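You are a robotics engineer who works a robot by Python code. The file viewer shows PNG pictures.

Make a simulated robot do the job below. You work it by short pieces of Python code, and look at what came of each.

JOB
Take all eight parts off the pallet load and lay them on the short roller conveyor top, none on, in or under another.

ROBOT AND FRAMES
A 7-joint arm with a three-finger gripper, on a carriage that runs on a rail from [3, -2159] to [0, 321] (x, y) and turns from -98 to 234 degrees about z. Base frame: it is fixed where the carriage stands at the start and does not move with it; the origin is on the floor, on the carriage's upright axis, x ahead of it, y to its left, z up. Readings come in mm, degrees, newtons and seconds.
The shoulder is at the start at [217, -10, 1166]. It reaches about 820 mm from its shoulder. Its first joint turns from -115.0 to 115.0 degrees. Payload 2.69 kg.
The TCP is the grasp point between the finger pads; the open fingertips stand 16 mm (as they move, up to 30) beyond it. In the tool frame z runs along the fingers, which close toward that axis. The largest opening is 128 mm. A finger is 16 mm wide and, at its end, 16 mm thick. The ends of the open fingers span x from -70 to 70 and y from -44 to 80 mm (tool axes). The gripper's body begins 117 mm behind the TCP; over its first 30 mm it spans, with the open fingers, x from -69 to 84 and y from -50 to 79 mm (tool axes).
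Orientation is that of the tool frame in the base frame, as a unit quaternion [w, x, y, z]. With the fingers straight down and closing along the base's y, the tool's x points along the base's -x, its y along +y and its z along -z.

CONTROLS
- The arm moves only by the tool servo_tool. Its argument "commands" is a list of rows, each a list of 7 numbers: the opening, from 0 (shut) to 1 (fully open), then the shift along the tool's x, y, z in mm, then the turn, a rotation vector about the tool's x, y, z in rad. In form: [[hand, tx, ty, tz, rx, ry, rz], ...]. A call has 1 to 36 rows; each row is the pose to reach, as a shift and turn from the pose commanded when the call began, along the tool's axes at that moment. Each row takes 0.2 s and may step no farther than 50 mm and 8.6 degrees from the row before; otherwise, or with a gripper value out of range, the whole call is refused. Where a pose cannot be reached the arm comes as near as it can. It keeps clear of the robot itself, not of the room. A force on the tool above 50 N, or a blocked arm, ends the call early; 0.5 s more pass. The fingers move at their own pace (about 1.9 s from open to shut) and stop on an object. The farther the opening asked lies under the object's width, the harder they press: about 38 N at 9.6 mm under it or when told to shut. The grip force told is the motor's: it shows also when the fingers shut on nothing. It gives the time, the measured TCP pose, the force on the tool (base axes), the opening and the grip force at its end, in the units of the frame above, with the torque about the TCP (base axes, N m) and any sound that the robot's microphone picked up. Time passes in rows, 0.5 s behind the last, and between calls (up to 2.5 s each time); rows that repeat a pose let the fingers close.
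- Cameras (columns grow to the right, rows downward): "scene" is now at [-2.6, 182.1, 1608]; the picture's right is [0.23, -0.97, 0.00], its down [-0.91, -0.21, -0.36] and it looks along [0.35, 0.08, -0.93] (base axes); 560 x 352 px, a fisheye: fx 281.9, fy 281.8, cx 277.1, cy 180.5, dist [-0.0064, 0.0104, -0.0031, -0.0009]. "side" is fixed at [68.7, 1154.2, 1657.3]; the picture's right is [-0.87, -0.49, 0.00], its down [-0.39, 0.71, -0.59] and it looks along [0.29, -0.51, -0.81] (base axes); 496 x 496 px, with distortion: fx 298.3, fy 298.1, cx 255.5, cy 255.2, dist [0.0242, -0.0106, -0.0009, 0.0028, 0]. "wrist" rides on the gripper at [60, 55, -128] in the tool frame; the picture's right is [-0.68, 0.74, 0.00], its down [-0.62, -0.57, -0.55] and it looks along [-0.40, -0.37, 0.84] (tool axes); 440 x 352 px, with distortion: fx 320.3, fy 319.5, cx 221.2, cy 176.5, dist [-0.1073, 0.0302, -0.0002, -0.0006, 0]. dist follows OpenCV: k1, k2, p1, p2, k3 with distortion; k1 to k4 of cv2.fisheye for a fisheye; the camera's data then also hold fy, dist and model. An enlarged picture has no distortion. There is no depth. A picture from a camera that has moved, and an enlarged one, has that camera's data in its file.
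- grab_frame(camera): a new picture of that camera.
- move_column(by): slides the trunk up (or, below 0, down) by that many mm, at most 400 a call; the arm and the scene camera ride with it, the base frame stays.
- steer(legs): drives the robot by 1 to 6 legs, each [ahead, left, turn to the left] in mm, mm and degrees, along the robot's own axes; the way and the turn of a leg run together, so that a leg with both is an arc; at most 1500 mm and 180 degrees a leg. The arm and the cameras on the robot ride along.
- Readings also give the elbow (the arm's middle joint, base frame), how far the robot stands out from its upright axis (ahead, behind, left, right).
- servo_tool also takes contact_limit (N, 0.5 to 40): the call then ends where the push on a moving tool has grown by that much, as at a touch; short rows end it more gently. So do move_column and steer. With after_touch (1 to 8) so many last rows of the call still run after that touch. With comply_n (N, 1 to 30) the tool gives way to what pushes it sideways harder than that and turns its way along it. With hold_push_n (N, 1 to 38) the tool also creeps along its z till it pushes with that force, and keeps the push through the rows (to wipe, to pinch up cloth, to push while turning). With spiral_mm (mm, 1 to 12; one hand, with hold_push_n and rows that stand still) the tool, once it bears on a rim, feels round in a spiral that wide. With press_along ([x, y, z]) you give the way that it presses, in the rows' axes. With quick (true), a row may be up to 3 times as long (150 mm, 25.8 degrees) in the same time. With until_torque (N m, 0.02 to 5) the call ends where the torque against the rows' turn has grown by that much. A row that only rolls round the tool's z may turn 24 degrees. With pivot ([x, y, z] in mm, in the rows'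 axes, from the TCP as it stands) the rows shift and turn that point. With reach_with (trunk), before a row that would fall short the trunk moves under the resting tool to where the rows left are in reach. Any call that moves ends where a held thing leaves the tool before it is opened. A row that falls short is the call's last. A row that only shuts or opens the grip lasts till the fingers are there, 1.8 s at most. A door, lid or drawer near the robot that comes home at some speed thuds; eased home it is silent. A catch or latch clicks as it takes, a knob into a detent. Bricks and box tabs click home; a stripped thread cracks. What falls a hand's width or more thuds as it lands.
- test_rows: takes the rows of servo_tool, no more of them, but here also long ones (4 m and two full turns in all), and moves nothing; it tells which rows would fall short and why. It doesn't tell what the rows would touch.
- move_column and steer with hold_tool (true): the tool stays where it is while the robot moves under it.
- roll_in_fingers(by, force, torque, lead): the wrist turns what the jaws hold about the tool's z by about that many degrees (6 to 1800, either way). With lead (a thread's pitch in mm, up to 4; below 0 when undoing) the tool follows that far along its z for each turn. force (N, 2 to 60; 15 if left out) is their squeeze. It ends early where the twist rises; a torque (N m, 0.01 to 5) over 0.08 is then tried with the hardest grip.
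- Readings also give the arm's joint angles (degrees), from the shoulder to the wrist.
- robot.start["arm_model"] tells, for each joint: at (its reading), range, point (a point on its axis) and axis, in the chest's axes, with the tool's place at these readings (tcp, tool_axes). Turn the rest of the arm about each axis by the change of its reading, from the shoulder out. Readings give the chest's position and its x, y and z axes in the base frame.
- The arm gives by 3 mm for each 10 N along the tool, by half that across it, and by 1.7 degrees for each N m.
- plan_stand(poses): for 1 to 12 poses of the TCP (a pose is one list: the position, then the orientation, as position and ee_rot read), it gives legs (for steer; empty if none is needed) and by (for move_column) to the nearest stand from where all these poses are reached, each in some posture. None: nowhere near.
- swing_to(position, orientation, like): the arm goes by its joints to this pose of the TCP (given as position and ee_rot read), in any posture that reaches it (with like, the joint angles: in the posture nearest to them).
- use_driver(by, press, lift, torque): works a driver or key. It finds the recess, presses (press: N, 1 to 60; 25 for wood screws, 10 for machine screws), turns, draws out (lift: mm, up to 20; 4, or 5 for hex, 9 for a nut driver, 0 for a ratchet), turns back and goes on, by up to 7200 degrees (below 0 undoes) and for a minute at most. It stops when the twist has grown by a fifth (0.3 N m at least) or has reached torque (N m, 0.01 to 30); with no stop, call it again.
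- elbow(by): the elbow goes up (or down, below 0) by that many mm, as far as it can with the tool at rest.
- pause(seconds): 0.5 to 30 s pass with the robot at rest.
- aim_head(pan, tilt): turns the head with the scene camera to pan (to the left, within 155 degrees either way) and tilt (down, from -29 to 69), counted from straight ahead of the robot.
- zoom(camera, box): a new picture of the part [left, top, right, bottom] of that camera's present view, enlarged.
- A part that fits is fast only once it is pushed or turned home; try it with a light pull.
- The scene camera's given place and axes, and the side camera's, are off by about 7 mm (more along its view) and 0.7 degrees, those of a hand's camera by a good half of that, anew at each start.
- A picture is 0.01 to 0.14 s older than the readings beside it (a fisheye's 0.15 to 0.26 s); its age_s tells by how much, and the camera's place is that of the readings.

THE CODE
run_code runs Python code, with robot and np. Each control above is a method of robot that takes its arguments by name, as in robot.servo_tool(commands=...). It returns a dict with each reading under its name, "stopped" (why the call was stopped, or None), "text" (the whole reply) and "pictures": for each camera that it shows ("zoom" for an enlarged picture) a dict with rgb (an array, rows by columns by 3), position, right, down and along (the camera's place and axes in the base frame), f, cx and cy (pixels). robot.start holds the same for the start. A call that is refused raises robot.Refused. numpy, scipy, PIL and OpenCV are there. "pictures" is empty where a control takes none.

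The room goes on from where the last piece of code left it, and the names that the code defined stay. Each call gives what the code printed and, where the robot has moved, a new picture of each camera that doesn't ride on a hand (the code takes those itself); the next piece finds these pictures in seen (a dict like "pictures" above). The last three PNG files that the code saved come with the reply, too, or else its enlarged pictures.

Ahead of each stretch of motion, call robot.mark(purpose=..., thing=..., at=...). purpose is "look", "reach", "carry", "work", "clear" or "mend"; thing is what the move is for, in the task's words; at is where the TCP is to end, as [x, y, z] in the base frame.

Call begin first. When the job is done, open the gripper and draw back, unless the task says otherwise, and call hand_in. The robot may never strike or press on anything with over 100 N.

Request:
begin()

```text
The code runs in /workdir/runs/start0.
t: 0.0
position: [569.5, -51.7, 1084.6]
ee_rot: [0.0, 0.0, 1.0, 0.0]
force: [-0.2, 0.8, -0.3]
wrist_torque: [-0.02, 0.0, 0.01]
finger_gap: 127.8
gripper_force: 0.0
joint angles: [3.5, 3.3, 20.5, 97.6, -20.3, 72.9, -27.1]
elbow: [349.4, -26.2, 1444.5]
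trunk travel left (down, up): [-803.0, 187.0]
robot x, y, heading: [1.5, -2.7, -0.2]
stands out: [650.0, 219.0, 531.0, 2370.0]
chest position: [0.6, 0.2, 1185.7]
chest axes: [[1.0, 0.0, 0.0], [0.0, 1.0, 0.0], [0.0, 0.0, 1.0]]
head pan, tilt: [13.1, 68.8]
at 0 s; pictures: scene, side
```

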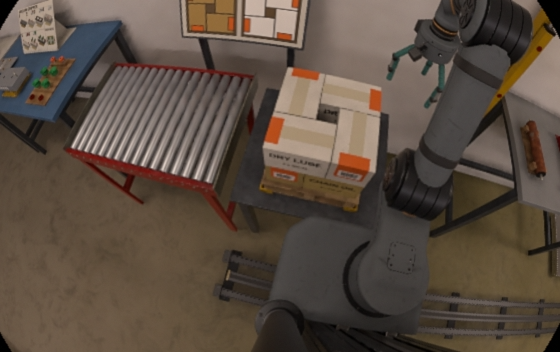

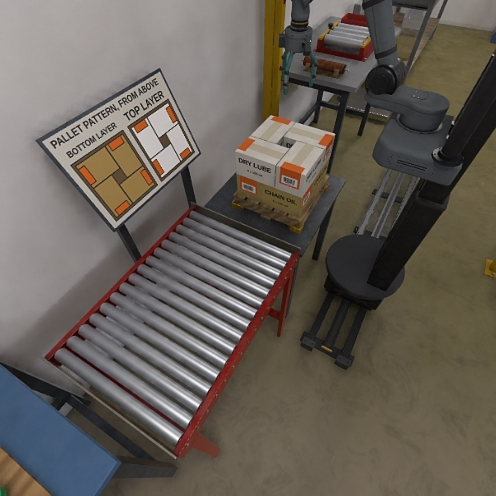

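```python
import json
print(robot.start.keys())
print(robot.start['arm_model'])
for k,p in robot.start['pictures'].items():
    print(k,{a:b for a,b in p.items() if a!='rgb'})
z1=robot.zoom(camera='side',box=[215,100,355,240])
z2=robot.zoom(camera='scene',box=[230,50,410,230])
z3=robot.zoom(camera='side',box=[30,60,210,240])
for z in (z1,z2,z3):
    p=z['pictures']['zoom'];print({a:b for a,b in p.items() if a!='rgb'},p['rgb'].shape)
```

```text
dict_keys(['stopped', 'text', 't', 'position', 'ee_rot', 'force', 'wrist_torque', 'finger_gap', 'gripper_force', 'joint angles', 'elbow', 'trunk travel left (down, up)', 'robot x, y, heading', 'stands out', 'chest position', 'chest axes', 'head pan, tilt', 'pictures', 'arm_model'])
{'at': [3.52, 3.34, 20.45, 97.58, -20.29, 72.95, -27.14], 'range': [[-112.0, 112.0], [-135.0, 135.0], [-18.0, 155.0], [2.0, 147.0], [-164.0, 164.0], [-164.0, 164.0], [-172.0, 172.0]], 'point': [[60.0, 0.0, -100.0], [216.7, -9.6, -20.0], [216.7, -9.6, 0.0], [349.0, -25.5, 256.8], [430.8, -35.4, 252.8], [569.7, -52.1, 178.3], [569.7, -52.1, 108.3]], 'axis': [[0.0, 0.0, -1.0], [0.0, 0.0, -1.0], [0.1194, 0.9928, 0.0], [0.1194, 0.9928, 0.0], [0.8763, -0.1054, -0.47], [0.3952, 0.7705, -0.5001], [0.0001, 0.0, -1.0]], 'slides': [False, False, False, False, False, False, False], 'tcp': [569.7, -52.1, -101.7], 'tool_axes': [[-1.0, 0.0001, -0.0001], [0.0001, 1.0, 0.0], [0.0001, 0.0, -1.0]]}
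scene {'position': array([  -2.6,  182.1, 1608. ]), 'right': array([ 0.2258, -0.9742,  0.    ]), 'down': array([-0.908 , -0.2105, -0.3624]), 'along': array([ 0.353 ,  0.0818, -0.932 ]), 'f': 281.9, 'cx': 277.1, 'cy': 180.5, 'fy': 281.8, 'dist': array([-0.0064,  0.0104, -0.0031, -0.0009]), 'model': 'fisheye', 'age_s': 0.227}
wrist {'position': array([ 510.6,    2.5, 1212.4]), 'right': array([ 0.6778,  0.7352, -0.0015]), 'down': array([ 0.6153, -0.5662,  0.5485]), 'along': array([ 0.4024, -0.3728, -0.8361]), 'f': 320.3, 'cx': 221.2, 'cy': 176.5, 'fy': 319.5, 'dist': array([-0.1073,  0.0302, -0.0002, -0.0006,  0.    ]), 'model': 'radial', 'age_s': 0.097}
side {'position': array([  68.7, 1154.2, 1657.3]), 'right': array([-0.8737, -0.4866,  0.    ]), 'down': array([-0.3935,  0.7065, -0.5882]), 'along': array([ 0.2862, -0.5139, -0.8087]), 'f': 298.3, 'cx': 255.5, 'cy': 255.2, 'fy': 298.1, 'dist': array([ 0.0242, -0.0106, -0.0009,  0.0028,  0.    ]), 'model': 'radial', 'age_s': 0.097}
{'position': array([  68.7, 1154.2, 1657.3]), 'right': array([-0.8737, -0.4866,  0.    ]), 'down': array([-0.3935,  0.7065, -0.5882]), 'along': array([ 0.2862, -0.5139, -0.8087]), 'f': 1060.5, 'cx': 143.9, 'cy': 549.0, 'age_s': 0.097} (496, 496, 3)
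{'position': array([  -2.6,  182.1, 1608. ]), 'right': array([ 0.2258, -0.9742,  0.    ]), 'down': array([-0.908 , -0.2105, -0.3624]), 'along': array([ 0.353 ,  0.0818, -0.932 ]), 'f': 758.7, 'cx': 138.1, 'cy': 413.9, 'age_s': 0.227} (560, 560, 3)
{'position': array([  68.7, 1154.2, 1657.3]), 'right': array([-0.8737, -0.4866,  0.    ]), 'down': array([-0.3935,  0.7065, -0.5882]), 'along': array([ 0.2862, -0.5139, -0.8087]), 'f': 826.0, 'cx': 621.7, 'cy': 536.4, 'age_s': 0.097} (496, 496, 3)
at 0 s; pictures: 002_zoom.png, 003_zoom.png, 004_zoom.png
```

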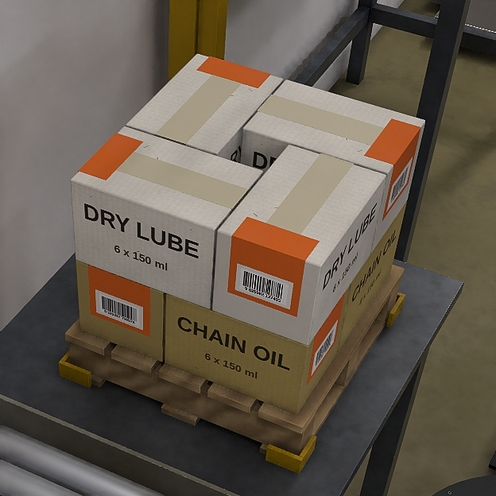

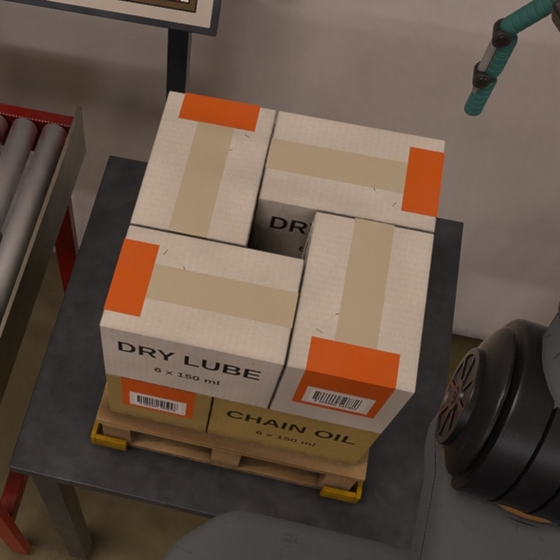

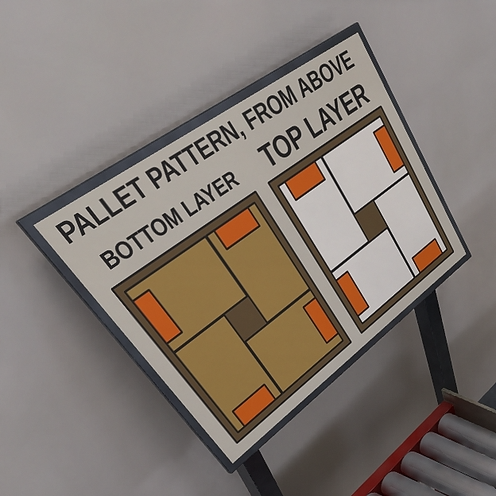

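```python
from PIL import Image
import cv2
def sv(p,name,s=1):
    im=Image.fromarray(p['rgb'] if isinstance(p,dict) else p)
    if s!=1: im=im.resize((int(im.width*s),int(im.height*s)),Image.LANCZOS)
    im.save(name)
Z1=z1['pictures']['zoom'];Z2=z2['pictures']['zoom']
sv(Z1,'a.png',2);sv(Z2,'b.png',2)
w=robot.grab_frame(camera='wrist')['pictures']['wrist'];sv(w,'w.png',2)
```

```text
at 0 s; pictures: a.png, b.png, w.png
```

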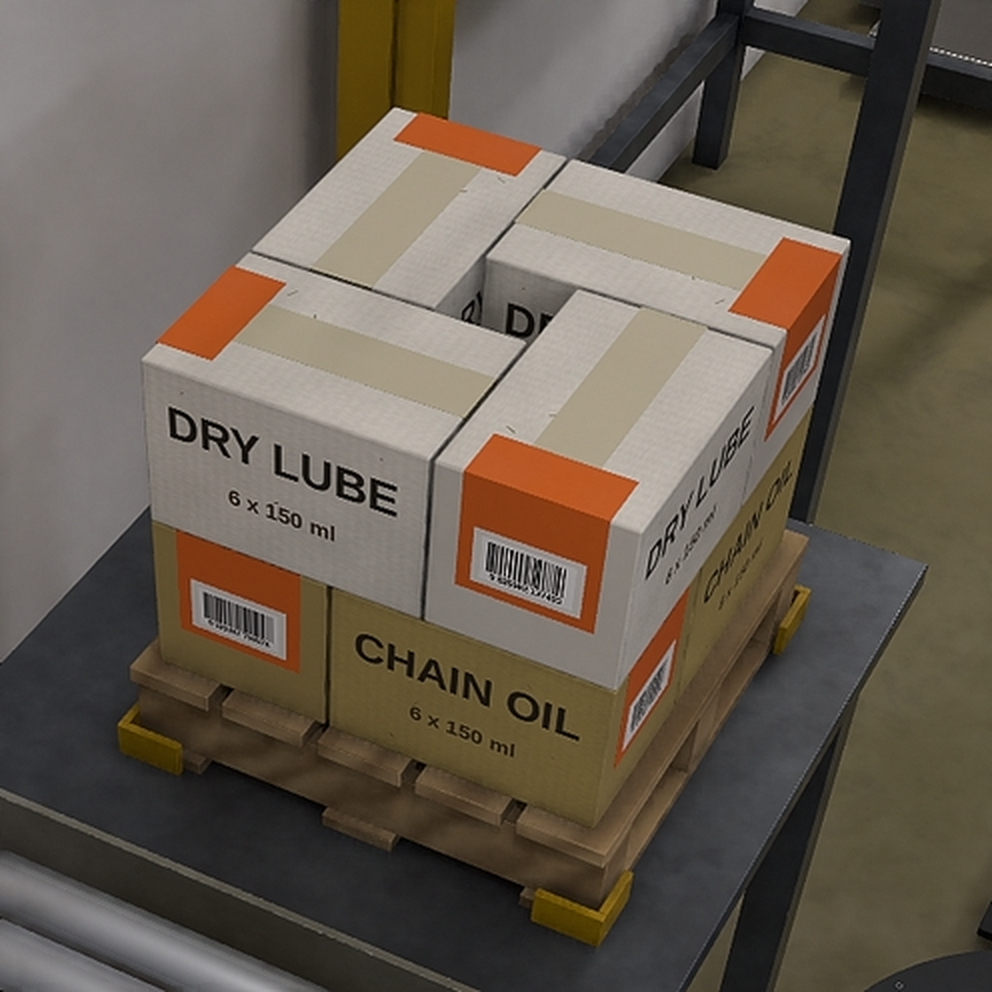

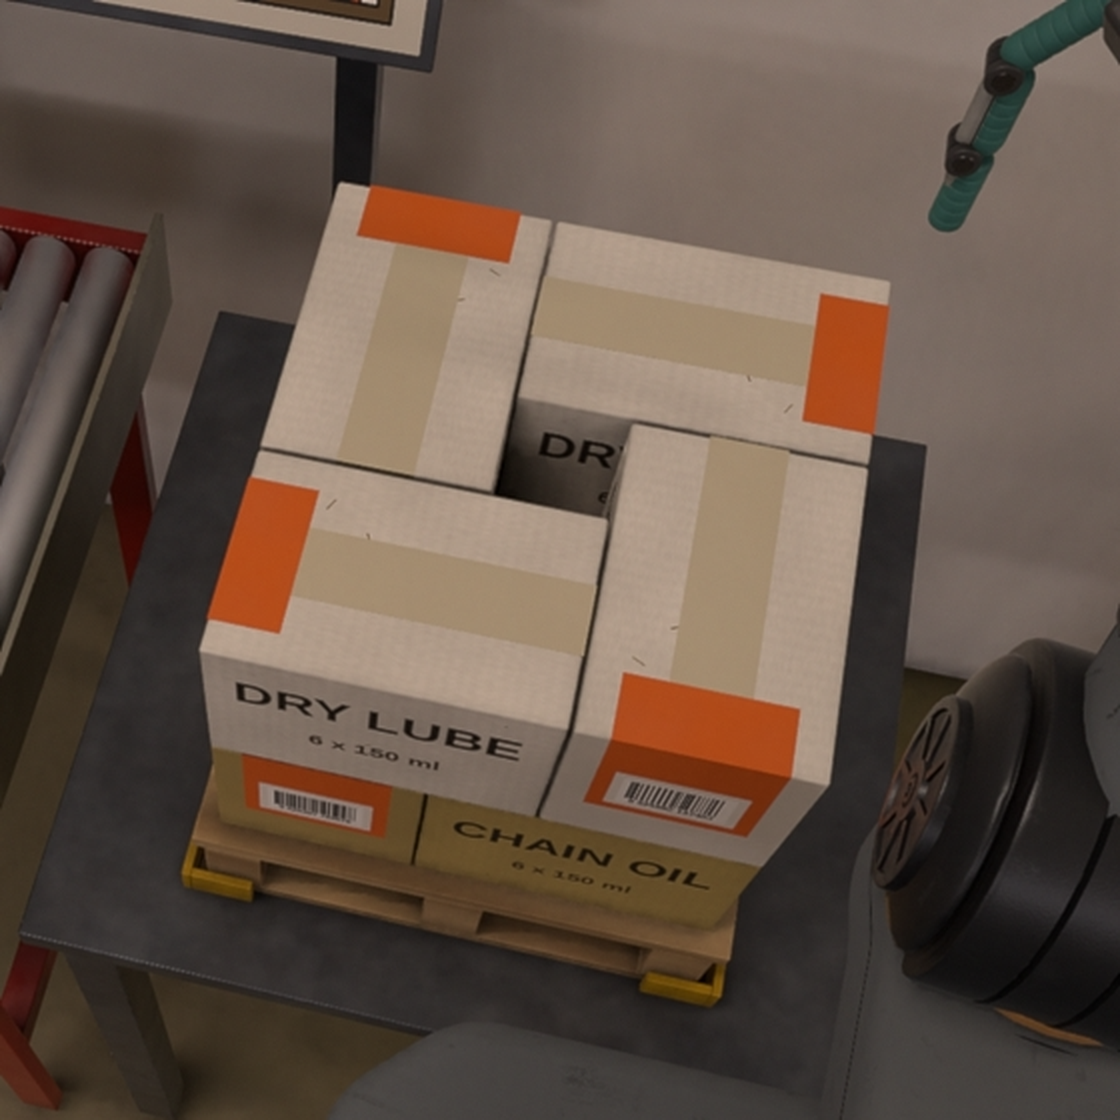

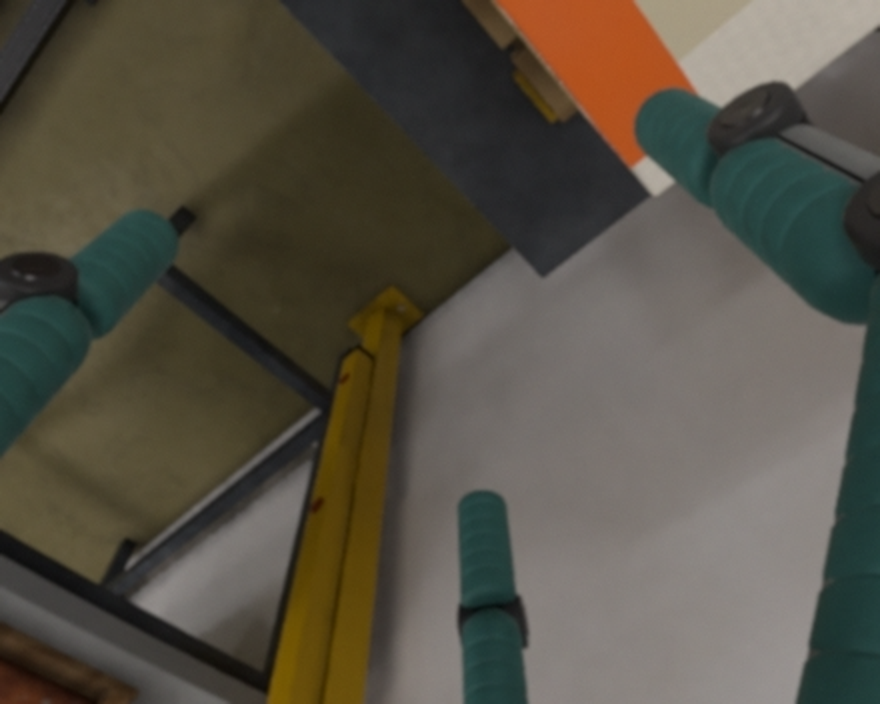

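```python
def ray(p,u,v):
    if 'dist' in p and p.get('model')=='fisheye':
        K=np.array([[p['f'],0,p['cx']],[0,p['fy'],p['cy']],[0,0,1]])
        x,y=cv2.fisheye.undistortPoints(np.array([[[u,v]]],float),K,np.array(p['dist'],float))[0,0]
    elif 'dist' in p:
        K=np.array([[p['f'],0,p['cx']],[0,p['fy'],p['cy']],[0,0,1]])
        x,y=cv2.undistortPoints(np.array([[[u,v]]],float),K,np.array(p['dist'],float))[0,0]
    else:
        x,y=(u-p['cx'])/p['f'],(v-p['cy'])/p['f']
    d=x*np.array(p['right'])+y*np.array(p['down'])+np.array(p['along'])
    return np.array(p['position'],float),d/np.linalg.norm(d)
def tri(*rs):
    A=np.zeros((3,3));b=np.zeros(3)
    for o,d in rs:
        M=np.eye(3)-np.outer(d,d);A+=M;b+=M@o
    X=np.linalg.solve(A,b)
    return X,[round(float(np.linalg.norm(np.cross(X-o,d))),1) for o,d in rs]
def onz(p,u,v,z):
    o,d=ray(p,u,v);return o+d*(z-o[2])/d[2]
def proj(p,X):
    X=np.atleast_2d(np.array(X,float))-p['position']
    c=np.stack([X@p['right'],X@p['down'],X@p['along']],1)
    if 'dist' in p:
        K=np.array([[p['f'],0,p['cx']],[0,p['fy'],p['cy']],[0,0,1]])
        if p.get('model')=='fisheye':
            return cv2.fisheye.projectPoints(c[None],np.zeros(3),np.zeros(3),K,np.array(p['dist'],float))[0][0]
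        return cv2.projectPoints(c,np.zeros(3),np.zeros(3),K,np.array(p['dist'],float))[0][:,0]
    return np.stack([p['f']*c[:,0]/c[:,2]+p['cx'],p['f']*c[:,1]/c[:,2]+p['cy']],1)
np.set_printoptions(precision=1,suppress=True)
h=lambda u,v,s=2:((u+.5)/s-.5,(v+.5)/s-.5)
pairs={'far-left':((141,360),(339,182)),'near-left':((641,533),(201,650)),'near-right':((851,240),(830,783)),'far-right':((395,107),(890,282)),
'hole far-right':((486,257),(519,398)),'hole near-right':((579,290),(607,519)),'hole near-left':((528,342),(496,491)),'hole far-left':((432,309),(519,398)),
'left seam':((434,460),(261,450)),'near seam':((775,345),(571,730)),'right seam':((568,158),(868,466)),'far seam':((250,252),(554,222)),
'mid near-left':((617,690),(213,748)),'bot near-left':((594,828),(220,825)),'yellow NL':((600,944),(184,885)),'table NR?':((927,566),(0,0))}
for k,(a,b) in pairs.items():
    print(k,*tri(ray(Z1,*h(*a)),ray(Z2,*h(*b))))
```

```text
far-left [640.7 294.8 941.7] [1.1, 1.1]
near-left [335.3 298.  943.4] [2.5, 2.5]
near-right [335.2 -12.1 939.8] [2.1, 2.1]
far-right [642.2 -15.3 938.4] [0.4, 0.4]
hole far-right [489.1 171.2 981.8] [2.8, 2.8]
hole near-right [455.1 114.1 941.3] [1.2, 1.2]
hole near-left [459.8 172.4 940.2] [1.3, 1.3]
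hole far-left [520.9 170.6 939.7] [1.9, 1.9]
left seam [456.  296.2 942.9] [2.2, 2.2]
near seam [333.9 113.3 943.6] [3.0, 3.0]
right seam [520.6 -14.5 937.9] [1.5, 1.5]
far seam [641.  171.7 940.1] [1.0, 1.0]
mid near-left [333.8 295.7 832.7] [3.5, 3.5]
bot near-left [332.7 295.1 720.3] [4.6, 4.6]
yellow NL [310.5 317.3 649.5] [3.5, 3.5]
table NR? [ 269.1  404.6 1188.6] [138.4, 138.4]
at 0 s; pictures: none, as the robot has not moved
```

```python
G1=robot.zoom(camera='side',box=[255,5,345,95])['pictures']['zoom']
G2=robot.zoom(camera='scene',box=[370,0,490,120])['pictures']['zoom']
sv(G1,'a.png',2);sv(G2,'b.png',2)
from scipy.spatial.transform import Rotation as Rot
def q2R(q): return Rot.from_quat([q[1],q[2],q[3],q[0]]).as_matrix()
def R2q(R):
    q=Rot.from_matrix(R).as_quat();return [float(q[3]),float(q[0]),float(q[1]),float(q[2])]
P0=np.array(robot.start['position']);R0=q2R(robot.start['ee_rot'])
tips=np.array([[0,72,8],[62.4,-36,8],[-62.4,-36,8]])
print(proj(w,P0+tips@R0.T)*2, proj(w,[642.2,-15.3,938.4])*2)
print(proj(G1,P0+tips@R0.T)*2);print(proj(G2,P0+tips@R0.T)*2)
```

```text
[[695.4 123.6]
 [148.7 243.6]
 [494.6 518.6]] [[610.1 223.4]]
[[327.8 928.2]
 [605.5 844.8]
 [304.4 770.2]]
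[[ 97.6 804.9]
 [316.6 944.2]
 [321.9 749.1]]
at 0 s; pictures: a.png, b.png
```

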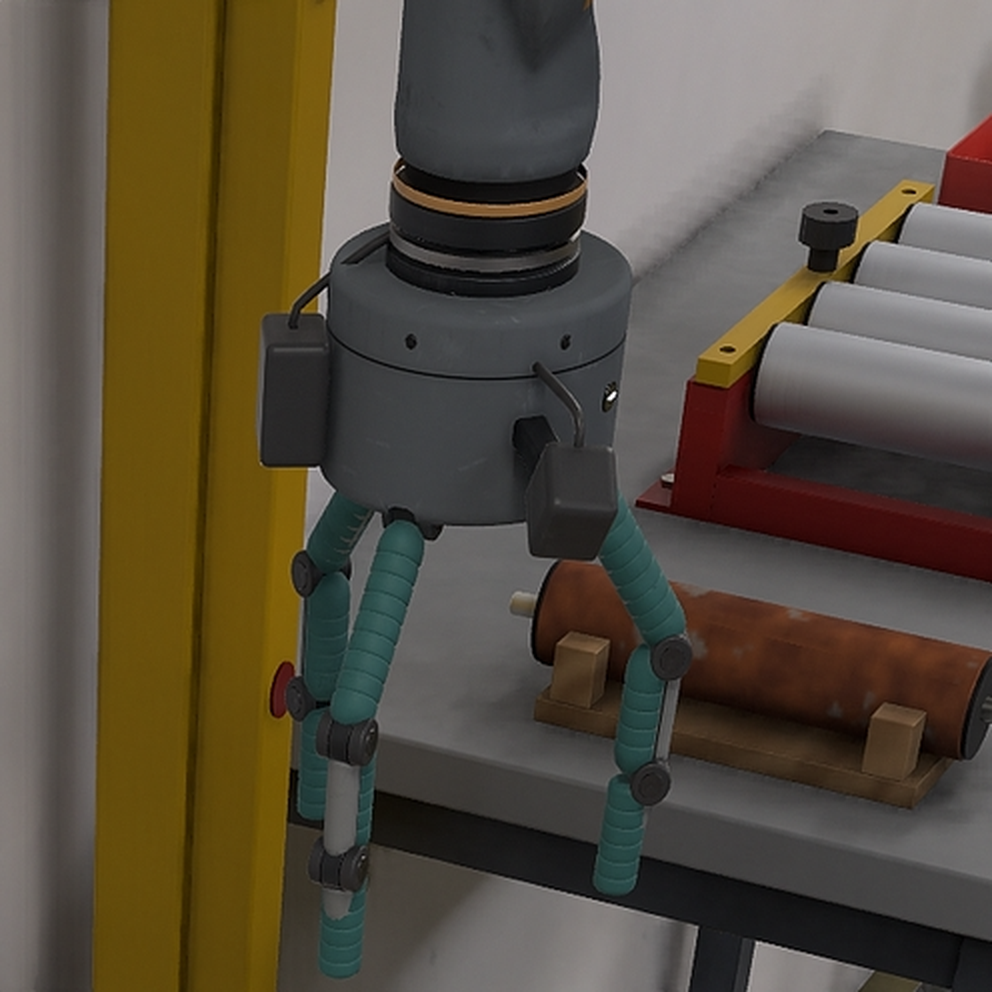

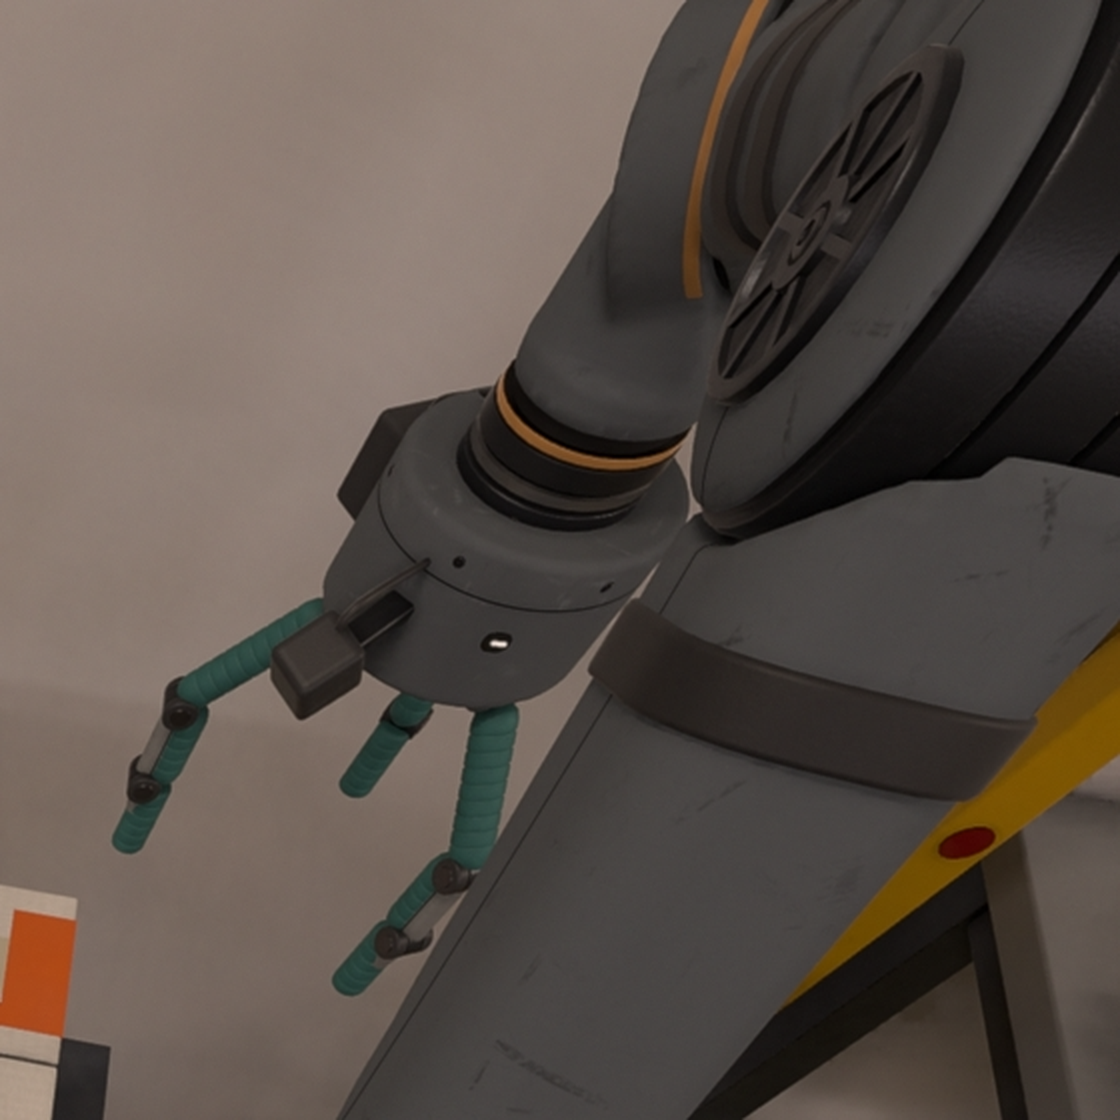

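```python
C1=robot.zoom(camera='side',box=[30,190,320,480])['pictures']['zoom']
C2=robot.zoom(camera='scene',box=[60,30,270,240])['pictures']['zoom']
sv(C1,'a.png',2);sv(C2,'b.png',2)
S0=robot.grab_frame(camera='side')['pictures']['side'];sv(S0,'c.png',2)
N0=robot.grab_frame(camera='scene')['pictures']['scene']
```

```text
at 0 s; pictures: a.png, b.png, c.png
```

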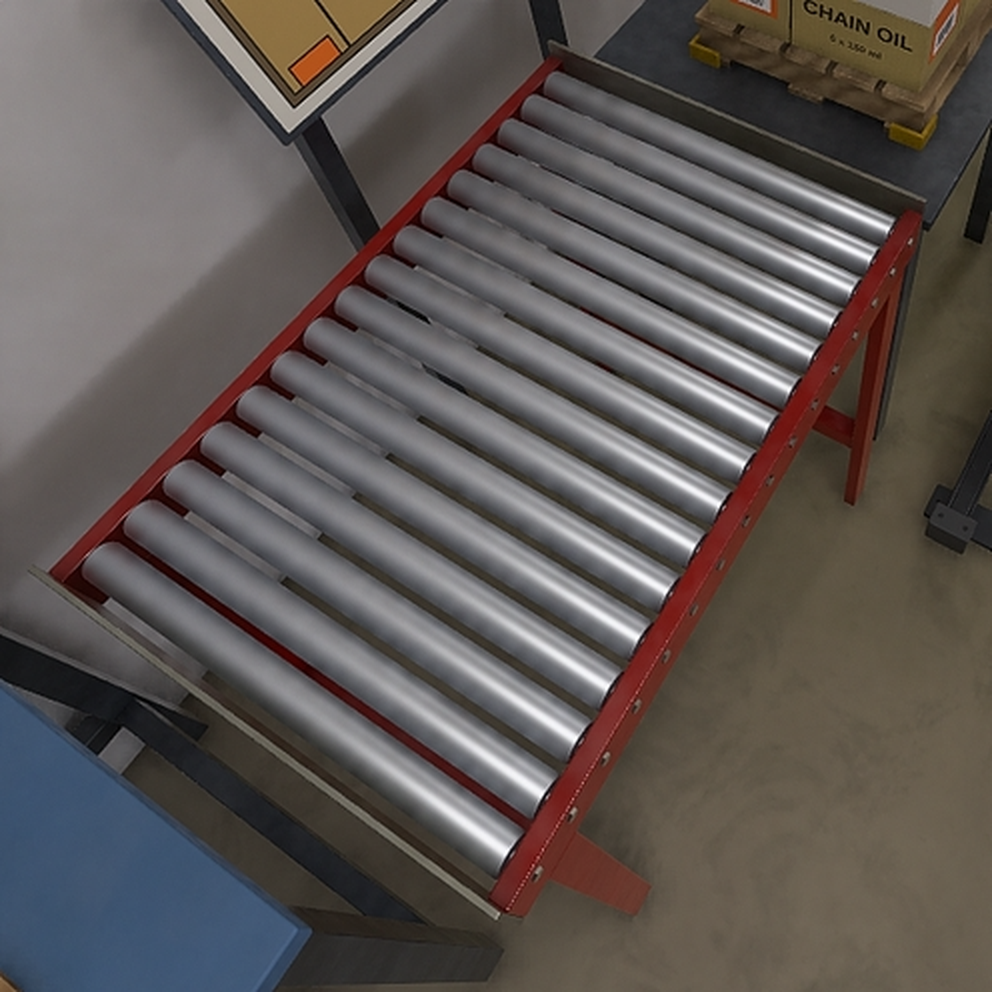

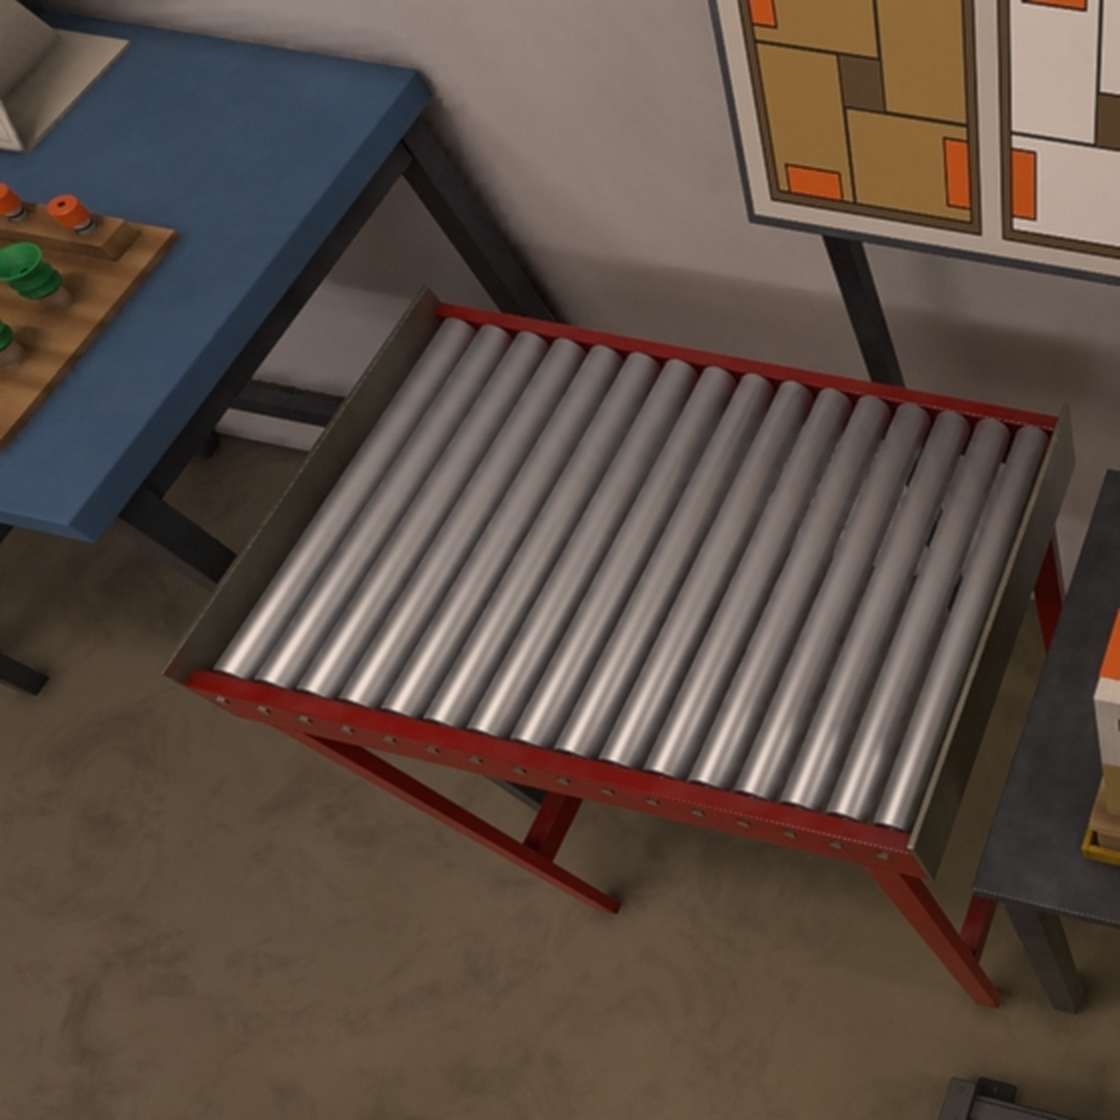

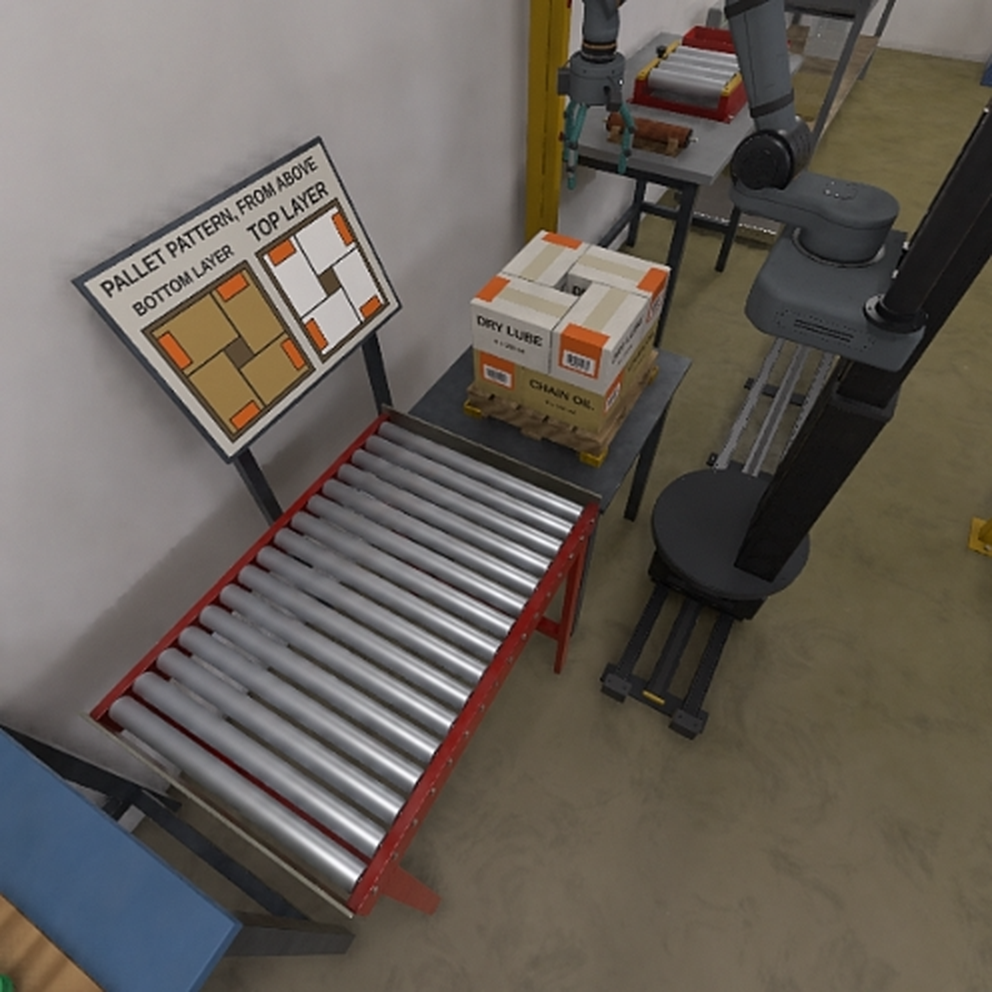

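```python
pairs={'plate R far':((551,41),(1066,404)),'plate R near':((924,198),(911,850)),'plate L far':((29,568),(426,286)),'plate L near':((497,917),(164,673)),
'rail near R outer':((921,215),(906,850)),'rail near R inner':((906,210),(911,832)),'rail near L outer':((510,910),(186,685)),'rail near L inner':((490,897),(196,671)),
'rail far L outer':((47,573),(441,302)),'rail far R outer':((549,56),(1058,418)),'bolt L':((537,874),(223,699)),'bolt R':((911,241),(882,856)),
'blue corner':((311,930),(72,525))}
for k,(a,b) in pairs.items():
    print(k,*tri(ray(C1,*h(*a)),ray(C2,*h(*b))))
print('sign BL',*tri(ray(S0,*h(229,462)),ray(C2,*h(750,221))))
print('sign BR',*tri(ray(S0,*h(402,306)),ray(Z2,*h(433,71))))
print('table NL',onz(Z2,*h(21,935),635),'table FL',onz(Z2,*h(219,312),635),'FR',onz(Z2,*h(927,445),635),'NR',onz(Z1,*h(927,566),635))
print('table FR',*tri(ray(Z2,*h(927,445)),ray(w,*h(543,277))))
print('wall',onz(w,*h(512,247),0),onz(Z2,*h(930,672),0))
print('post',onz(w,*h(390,320),0))
for k,(a,b) in {'tip0':((340,960),(128,838)),'tip1':((614,878),(349,979)),'tip2':((318,803),(356,782)),'j0a':((345,742),(183,705)),'j0b':((338,872),(146,783)),'j1a':((670,657),(452,877)),'j1b':((650,782),(392,943))}.items():
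    X,e=tri(ray(G1,*h(*a)),ray(G2,*h(*b)));print(k,R0.T@(X-P0),e)
print(tri(ray(Z1,*h(395,107)),ray(Z2,*h(890,282)),ray(w,*h(655,197))))
```

```text
plate R far [781.1 452.7 734.8] [1.7, 1.7]
plate R near [254.9 457.2 740.3] [6.1, 6.1]
plate L far [ 793.  1224.3  725.9] [3.9, 3.9]
plate L near [ 263.4 1226.6  729. ] [1.2, 1.2]
rail near R outer [255.2 467.1 723.1] [2.6, 2.6]
rail near R inner [273.3 468.3 722.2] [2.5, 2.5]
rail near L outer [ 261.5 1219.6  710.6] [0.9, 0.9]
rail near L inner [ 279.5 1220.6  709.1] [2.0, 2.0]
rail far L outer [ 792.9 1221.   703.5] [3.3, 3.3]
rail far R outer [779.7 462.5 715.4] [3.5, 3.5]
bolt L [ 260.1 1191.1  696.4] [1.2, 1.2]
bolt R [251.8 493.1 704.6] [4.5, 4.5]
blue corner [ 351.8 1285.7  822.4] [2.3, 2.3]
sign BL [837.9 794.3 851.8] [3.9, 3.9]
sign BR [838.6 269.5 849.4] [2.4, 2.4]
table NL [252.6 417.  635. ] table FL [783.5 411.3 635. ] FR [ 783.6 -145.   635. ] NR [ 257.2 -141.5  635. ]
table FR [ 778.4 -128.5  647.1] [13.2, 13.2]
wall [ 997.7 -256.6    0. ] [ 974.7 -385.8    0. ]
post [ 951.  -563.7    0. ]
tip0 [-4.7 48.9 29.6] [0.3, 0.3]
tip1 [ 57.6 -63.7  31.6] [0.2, 0.2]
tip2 [-69.5 -64.7  31. ] [1.1, 1.1]
j0a [ -6.6  56.1 -48.3] [1.1, 1.1]
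j0b [-6.2 53.9 -3.6] [0.6, 0.6]
j1a [ 66.6 -63.7 -47.7] [0.7, 0.7]
j1b [ 66.4 -63.1  -5. ] [0.3, 0.3]
(array([635.6,  -2.2, 948.7]), [1.7, 10.7, 9.9])
at 0 s; pictures: none, as the robot has not moved
```

```python
W1=robot.zoom(camera='wrist',box=[300,20,440,160])['pictures']['zoom']
W2=robot.zoom(camera='wrist',box=[0,80,140,220])['pictures']['zoom']
W3=robot.zoom(camera='wrist',box=[170,212,310,352])['pictures']['zoom']
print(W1['rgb'].shape)
sv(np.hstack([W1['rgb'],W2['rgb'],W3['rgb']]),'a.png',1.0)
F1=robot.zoom(camera='side',box=[265,265,385,385])['pictures']['zoom']
F2=robot.zoom(camera='scene',box=[190,200,310,320])['pictures']['zoom']
sv(F1,'b.png',2);sv(F2,'c.png',2)
for Wp,t in zip((W1,W2,W3),tips):
    print(proj(Wp,P0+np.array([t+[0,0,8],t,t-[0,0,20]])@R0.T))
```

```text
(351, 440, 3)
[[169.6 104.7]
 [184.2 115. ]
 [228.4 146.1]]
[[229.8  93.2]
 [214.2 109.1]
 [167.8 156.3]]
[[233.3  91.1]
 [235.4 114.1]
 [241.1 179.3]]
at 0 s; pictures: a.png, b.png, c.png
```

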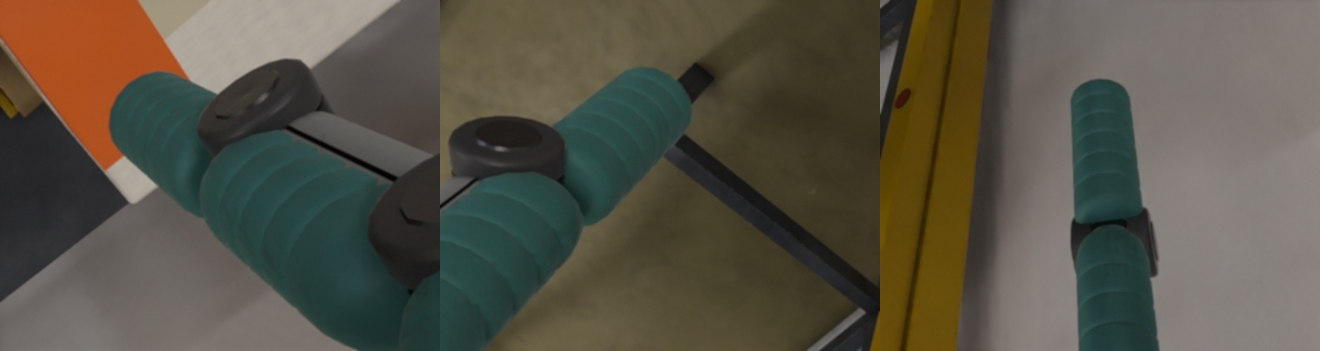

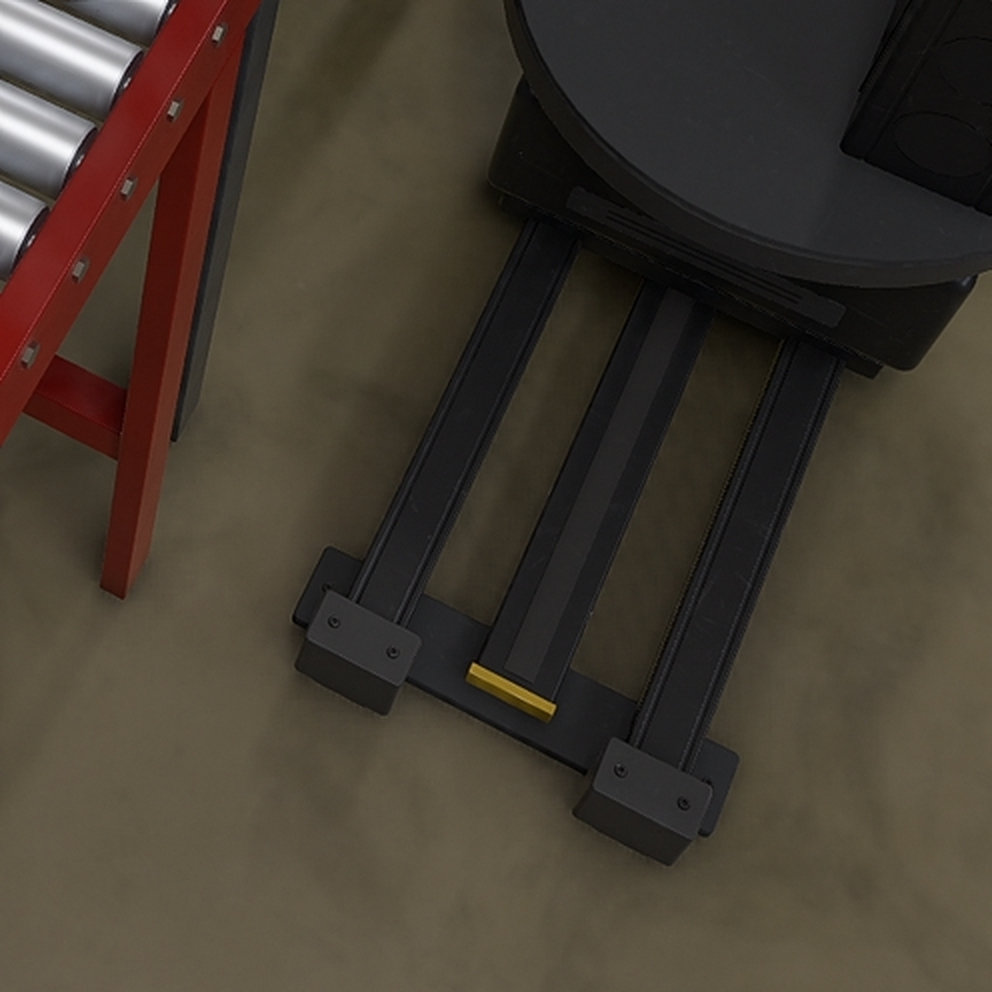

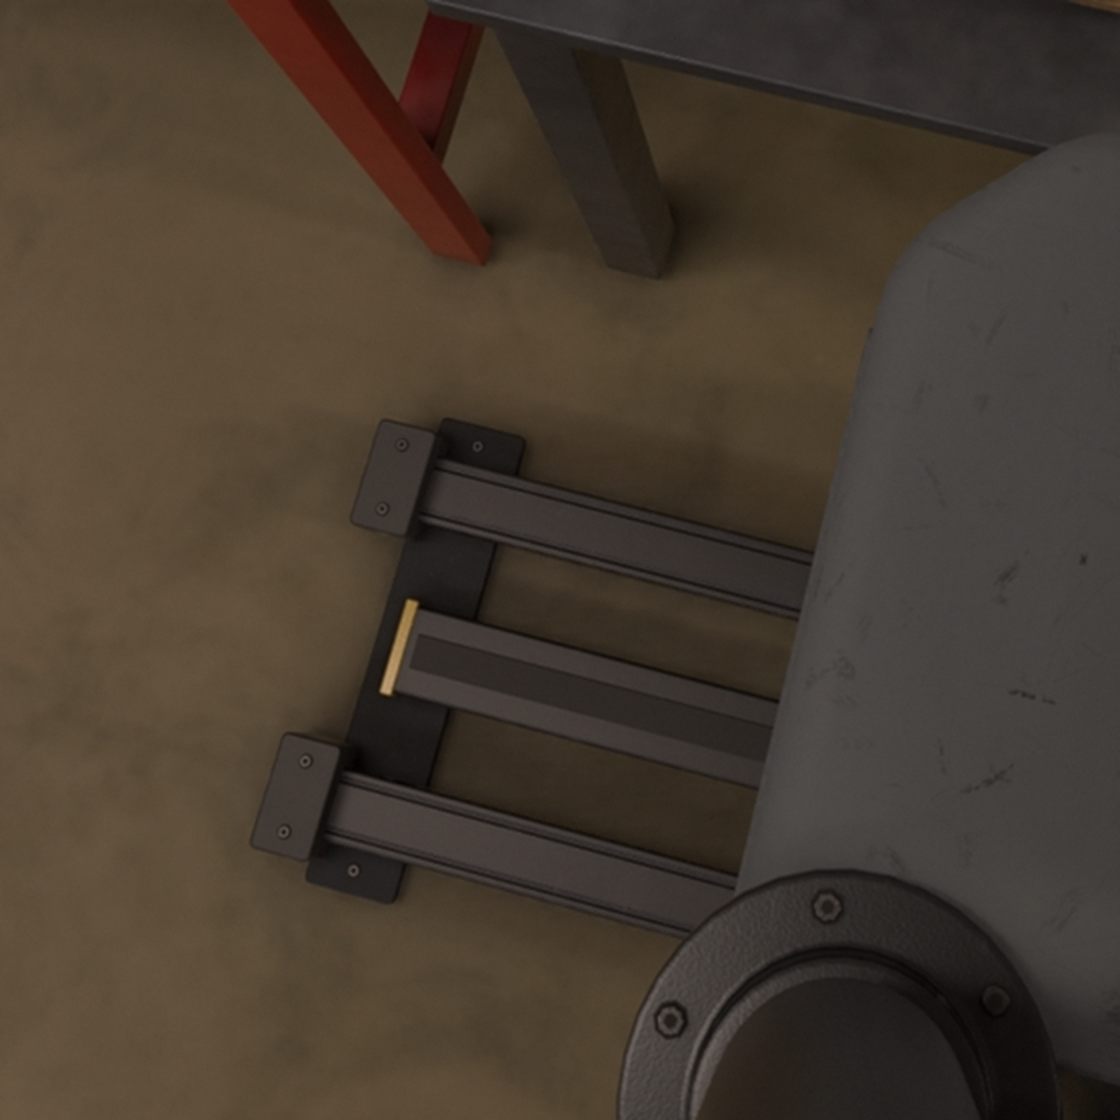

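```python
from scipy.optimize import least_squares
def corr(p,d):
    # d: 3 shift, 3 rot (deg) in camera axes
    A=np.stack([p['right'],p['down'],p['along']],1).astype(float)
    U,_,Vt=np.linalg.svd(A);A=U@Vt
    B=A@Rot.from_rotvec(np.radians(d[3:6])).as_matrix()
    q=dict(p);q['position']=np.array(p['position'])+A@d[:3];q['right'],q['down'],q['along']=B.T
    return q
def Rz(a): return Rot.from_euler('z',a,degrees=True).as_matrix()
init=dict(lx=488,ly=155,lz=955,la=0,ls=307,lw=123,lh=110,cx=520,cy=850,cz=735,ca=0,cw=528,cl=768,cr=18,cb=32,cbl=700,s1=110,s2=70,sy=515,sz=50,fx=260,fy=520,tz=645,tx=515,ty=150,tw=528,tl=550,ta=0,tipz=10)
names=list(init)
def obs(v):
    O=[]
    L=lambda a,b,c=0:np.array([v['lx'],v['ly'],v['lz']])+Rz(v['la'])@np.array([a,b,c])
    s=v['ls']/2;i=s-v['lw'];H=v['lh']
    for X,a,b in [(L(s,s),(141,360),(339,182)),(L(-s,s),(641,533),(201,650)),(L(-s,-s),(851,240),(830,783)),(L(s,-s),(395,107),(890,282)),
       (L(-i,-i),(579,290),(607,519)),(L(-i,i),(528,342),(496,491)),(L(i,i),(432,309),(519,398)),(L(i,-i),(486,257),(632,425)),
       (L(-i,s),(434,460),(261,450)),(L(-s,-i),(775,345),(571,730)),(L(i,-s),(568,158),(868,466)),(L(s,i),(250,252),(554,222)),
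       (L(-s,s,-H),(617,690),(213,748)),(L(-s,s,-2*H),(594,828),(220,825)),(L(s,s,-H),(152,520),None),(L(s,s,-2*H),(161,660),None),(L(-s,-s,-H),None,(764,865)),(L(-s,-s,-2*H),None,(714,929))]:
        if a:O.append(('side',Z1,X,h(*a),1.2))
        if b:O.append(('scene',Z2,X,h(*b),1.2))
    O.append(('wrist',W1,L(s,-s),(131,204),3))
    C=lambda a,b,c=0:np.array([v['cx'],v['cy'],v['cz']])+Rz(v['ca'])@np.array([a,b,c])
    a_,b_=v['cw']/2,v['cl']/2
    for X,a,b in [(C(a_,-b_),(551,41),(1066,404)),(C(-a_,-b_),(924,198),(911,850)),(C(a_,b_),(29,568),(426,286)),(C(-a_,b_),(497,917),(164,673)),
        (C(-a_-2,v['cbl']/2,-v['cb']),(537,874),(223,699)),(C(-a_-2,-v['cbl']/2,-v['cb']),(911,241),(882,856))]:
        O.append(('side',C1,X,h(*a),1));O.append(('scene',C2,X,h(*b),1))
    for x,a,b in [(v['s1'],(334,622),(402,444)),(v['s2'],(393,652),(382,509)),(-v['s2'],(621,770),(305,761)),(-v['s1'],(684,803),(284,832))]:
        X=np.array([x,v['sy'],v['sz']]);O.append(('side',F1,X,h(*a),1));O.append(('scene',F2,X,h(*b),1))
    X=np.array([v['fx'],v['fy'],0]);O.append(('side',F1,X,h(123,599),1.5));O.append(('scene',F2,X,h(436,254),1.5))
    T=lambda a,b,c=0:np.array([v['tx'],v['ty'],v['tz']])+Rz(v['ta'])@np.array([a*v['tw']/2,b*v['tl']/2,c])
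    O+=[('scene',Z2,T(-1,1),h(21,935),1.2),('scene',Z2,T(1,1),h(219,312),1.2),('scene',Z2,T(1,-1),h(927,445),1.2),('side',Z1,T(-1,-1),h(927,566),1.2),('wrist',w,T(1,-1),h(543,277),1)]
    for t,a,b,c,Wp in zip(tips,[(340,962),(614,880),(318,805)],[(128,838),(349,979),(356,782)],[(160,122),(650-440,107),(1100-880,108)],(W1,W2,W3)):
        X=P0+R0@np.array([t[0],t[1],v['tipz']])
        O+=[('side',G1,X,h(*a),2),('scene',G2,X,h(*b),2),('wrist',Wp,X,c,4)]
    return O
def res(x):
    D={'side':x[:6],'scene':x[6:12],'wrist':x[12:18]};v=dict(zip(names,x[18:]))
    r=[]
    for c,p,X,uv,s in obs(v): r+=list((proj(corr(p,D[c]),X)[0]-uv)/s)
    sg=np.array([6,6,10,.6,.6,.6])
    r+=list(x[:6]/sg)+list(x[6:12]/sg)+list(x[12:18]/sg/.6)+[(v['tipz']-9)/1.5]
    return np.array(r)
sol=least_squares(res,np.r_[np.zeros(18),[init[n] for n in names]])
x=sol.x;D={'side':x[:6],'scene':x[6:12],'wrist':x[12:18]};V=dict(zip(names,x[18:]))
sd=np.sqrt(np.diag(np.linalg.inv(sol.jac.T@sol.jac)))
np.set_printoptions(precision=2,suppress=True)
print(D);print({n:(round(V[n],1),round(s,1)) for n,s in zip(names,sd[18:])});print(np.sqrt(np.mean(sol.fun**2)));print(sol.fun.round(1))
```

```text
Traceback (most recent call last):
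  File "code8", line 46, in <module>
    sd=np.sqrt(np.diag(np.linalg.inv(sol.jac.T@sol.jac)))
                       ~~~~~~~~~~~~~^^^^^^^^^^^^^^^^^^^
numpy.linalg.LinAlgError: Singular matrix
at 0 s; pictures: none, as the robot has not moved
```

```python
sd=np.sqrt(np.diag(np.linalg.pinv(sol.jac.T@sol.jac)))
np.set_printoptions(precision=2,suppress=True,linewidth=160)
print(D);print({n:(round(float(V[n]),1),round(float(s),1)) for n,s in zip(names,sd[18:])});print(np.sqrt(np.mean(sol.fun**2)));print(sol.fun.round(1))
```

```text
code9:1: RuntimeWarning: invalid value encountered in sqrt
  sd=np.sqrt(np.diag(np.linalg.pinv(sol.jac.T@sol.jac)))
{'side': array([  0.32,   2.08, -11.62,   0.21,  -0.2 ,  -0.12]), 'scene': array([-0.24, -7.21,  1.93,  0.62, -0.95, -0.38]), 'wrist': array([ 2.42, -0.39, -3.1 , -0.11,  0.22, -0.07])}
{'lx': (485.8, 0.8), 'ly': (160.8, 1.2), 'lz': (962.1, 1.7), 'la': (0.0, 0.2), 'ls': (300.9, 1.0), 'lw': (120.5, 0.5), 'lh': (108.9, 0.7), 'cx': (516.5, 2.2), 'cy': (850.5, 2.8), 'cz': (760.9, 2.7), 'ca': (-0.1, 0.2), 'cw': (518.1, 2.3), 'cl': (759.2, 2.7), 'cr': (37054.3, nan), 'cb': (34.6, 2.2), 'cbl': (689.7, 2.9), 's1': (120.8, 0.7), 's2': (78.7, 0.7), 'sy': (513.1, 3.4), 'sz': (68.6, 4.0), 'fx': (257.7, 1.6), 'fy': (543.1, 3.5), 'tz': (668.3, 3.6), 'tx': (516.5, 2.0), 'ty': (160.9, 1.7), 'tw': (519.4, 3.1), 'tl': (539.3, 3.6), 'ta': (0.1, 0.2), 'tipz': (9.6, 1.4)}
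0.5954027321902775
[ 0.2 -0.   0.3  0.7  0.9 -0.3  0.1  0.8 -0.1  0.2  0.   0.6 -0.4  0.2  0.  -0.3 -1.2 -1.4  2.2 -0.6  1.3 -0.3 -0.8  1.4  1.4  0.6 -1.5  0.4 -1.6  0.2 -0.6
 -1.8 -0.5  0.   0.1 -0.6 -0.3  1.3  0.3  0.   0.7  0.3  0.  -0.1  0.1 -0.3  0.6 -0.1 -0.   0.5 -0.  -0.4  0.1 -0.   0.9 -1.3  0.  -0.1  0.1 -0.4 -0.4  0.7
 -1.2  0.6  0.8  0.5 -0.5 -0.1  0.7  0.3  1.   1.3 -0.  -1.1  0.4 -0.1  0.4  0.5 -0.2 -0.1 -1.2  0.2 -0.2 -0.3 -0.1  0.5  0.   0.2  0.5 -0.7 -0.  -0.2 -0.2
  0.2 -0.   0.   0.  -0.1 -0.   0.1  0.3 -0.1  0.2  0.1 -0.  -0.1 -0.2  0.3  0.4  0.1 -0.3  0.1  0.3  0.2 -0.2 -0.1 -0.2 -0.2 -0.2  0.1 -0.4 -0.3 -0.2 -0.
 -0.4 -0.4 -0.2 -0.5  0.  -0.2 -0.2  0.3 -0.5 -0.2 -0.4 -0.1  0.4 -0.4  0.1  0.3 -1.2  0.4 -0.3 -0.2 -0.  -1.2  0.2  1.  -1.6 -0.6  0.7 -0.1 -0.5 -0.3  0.6
 -0.2  0.4]
at 0 s; pictures: none, as the robot has not moved
```

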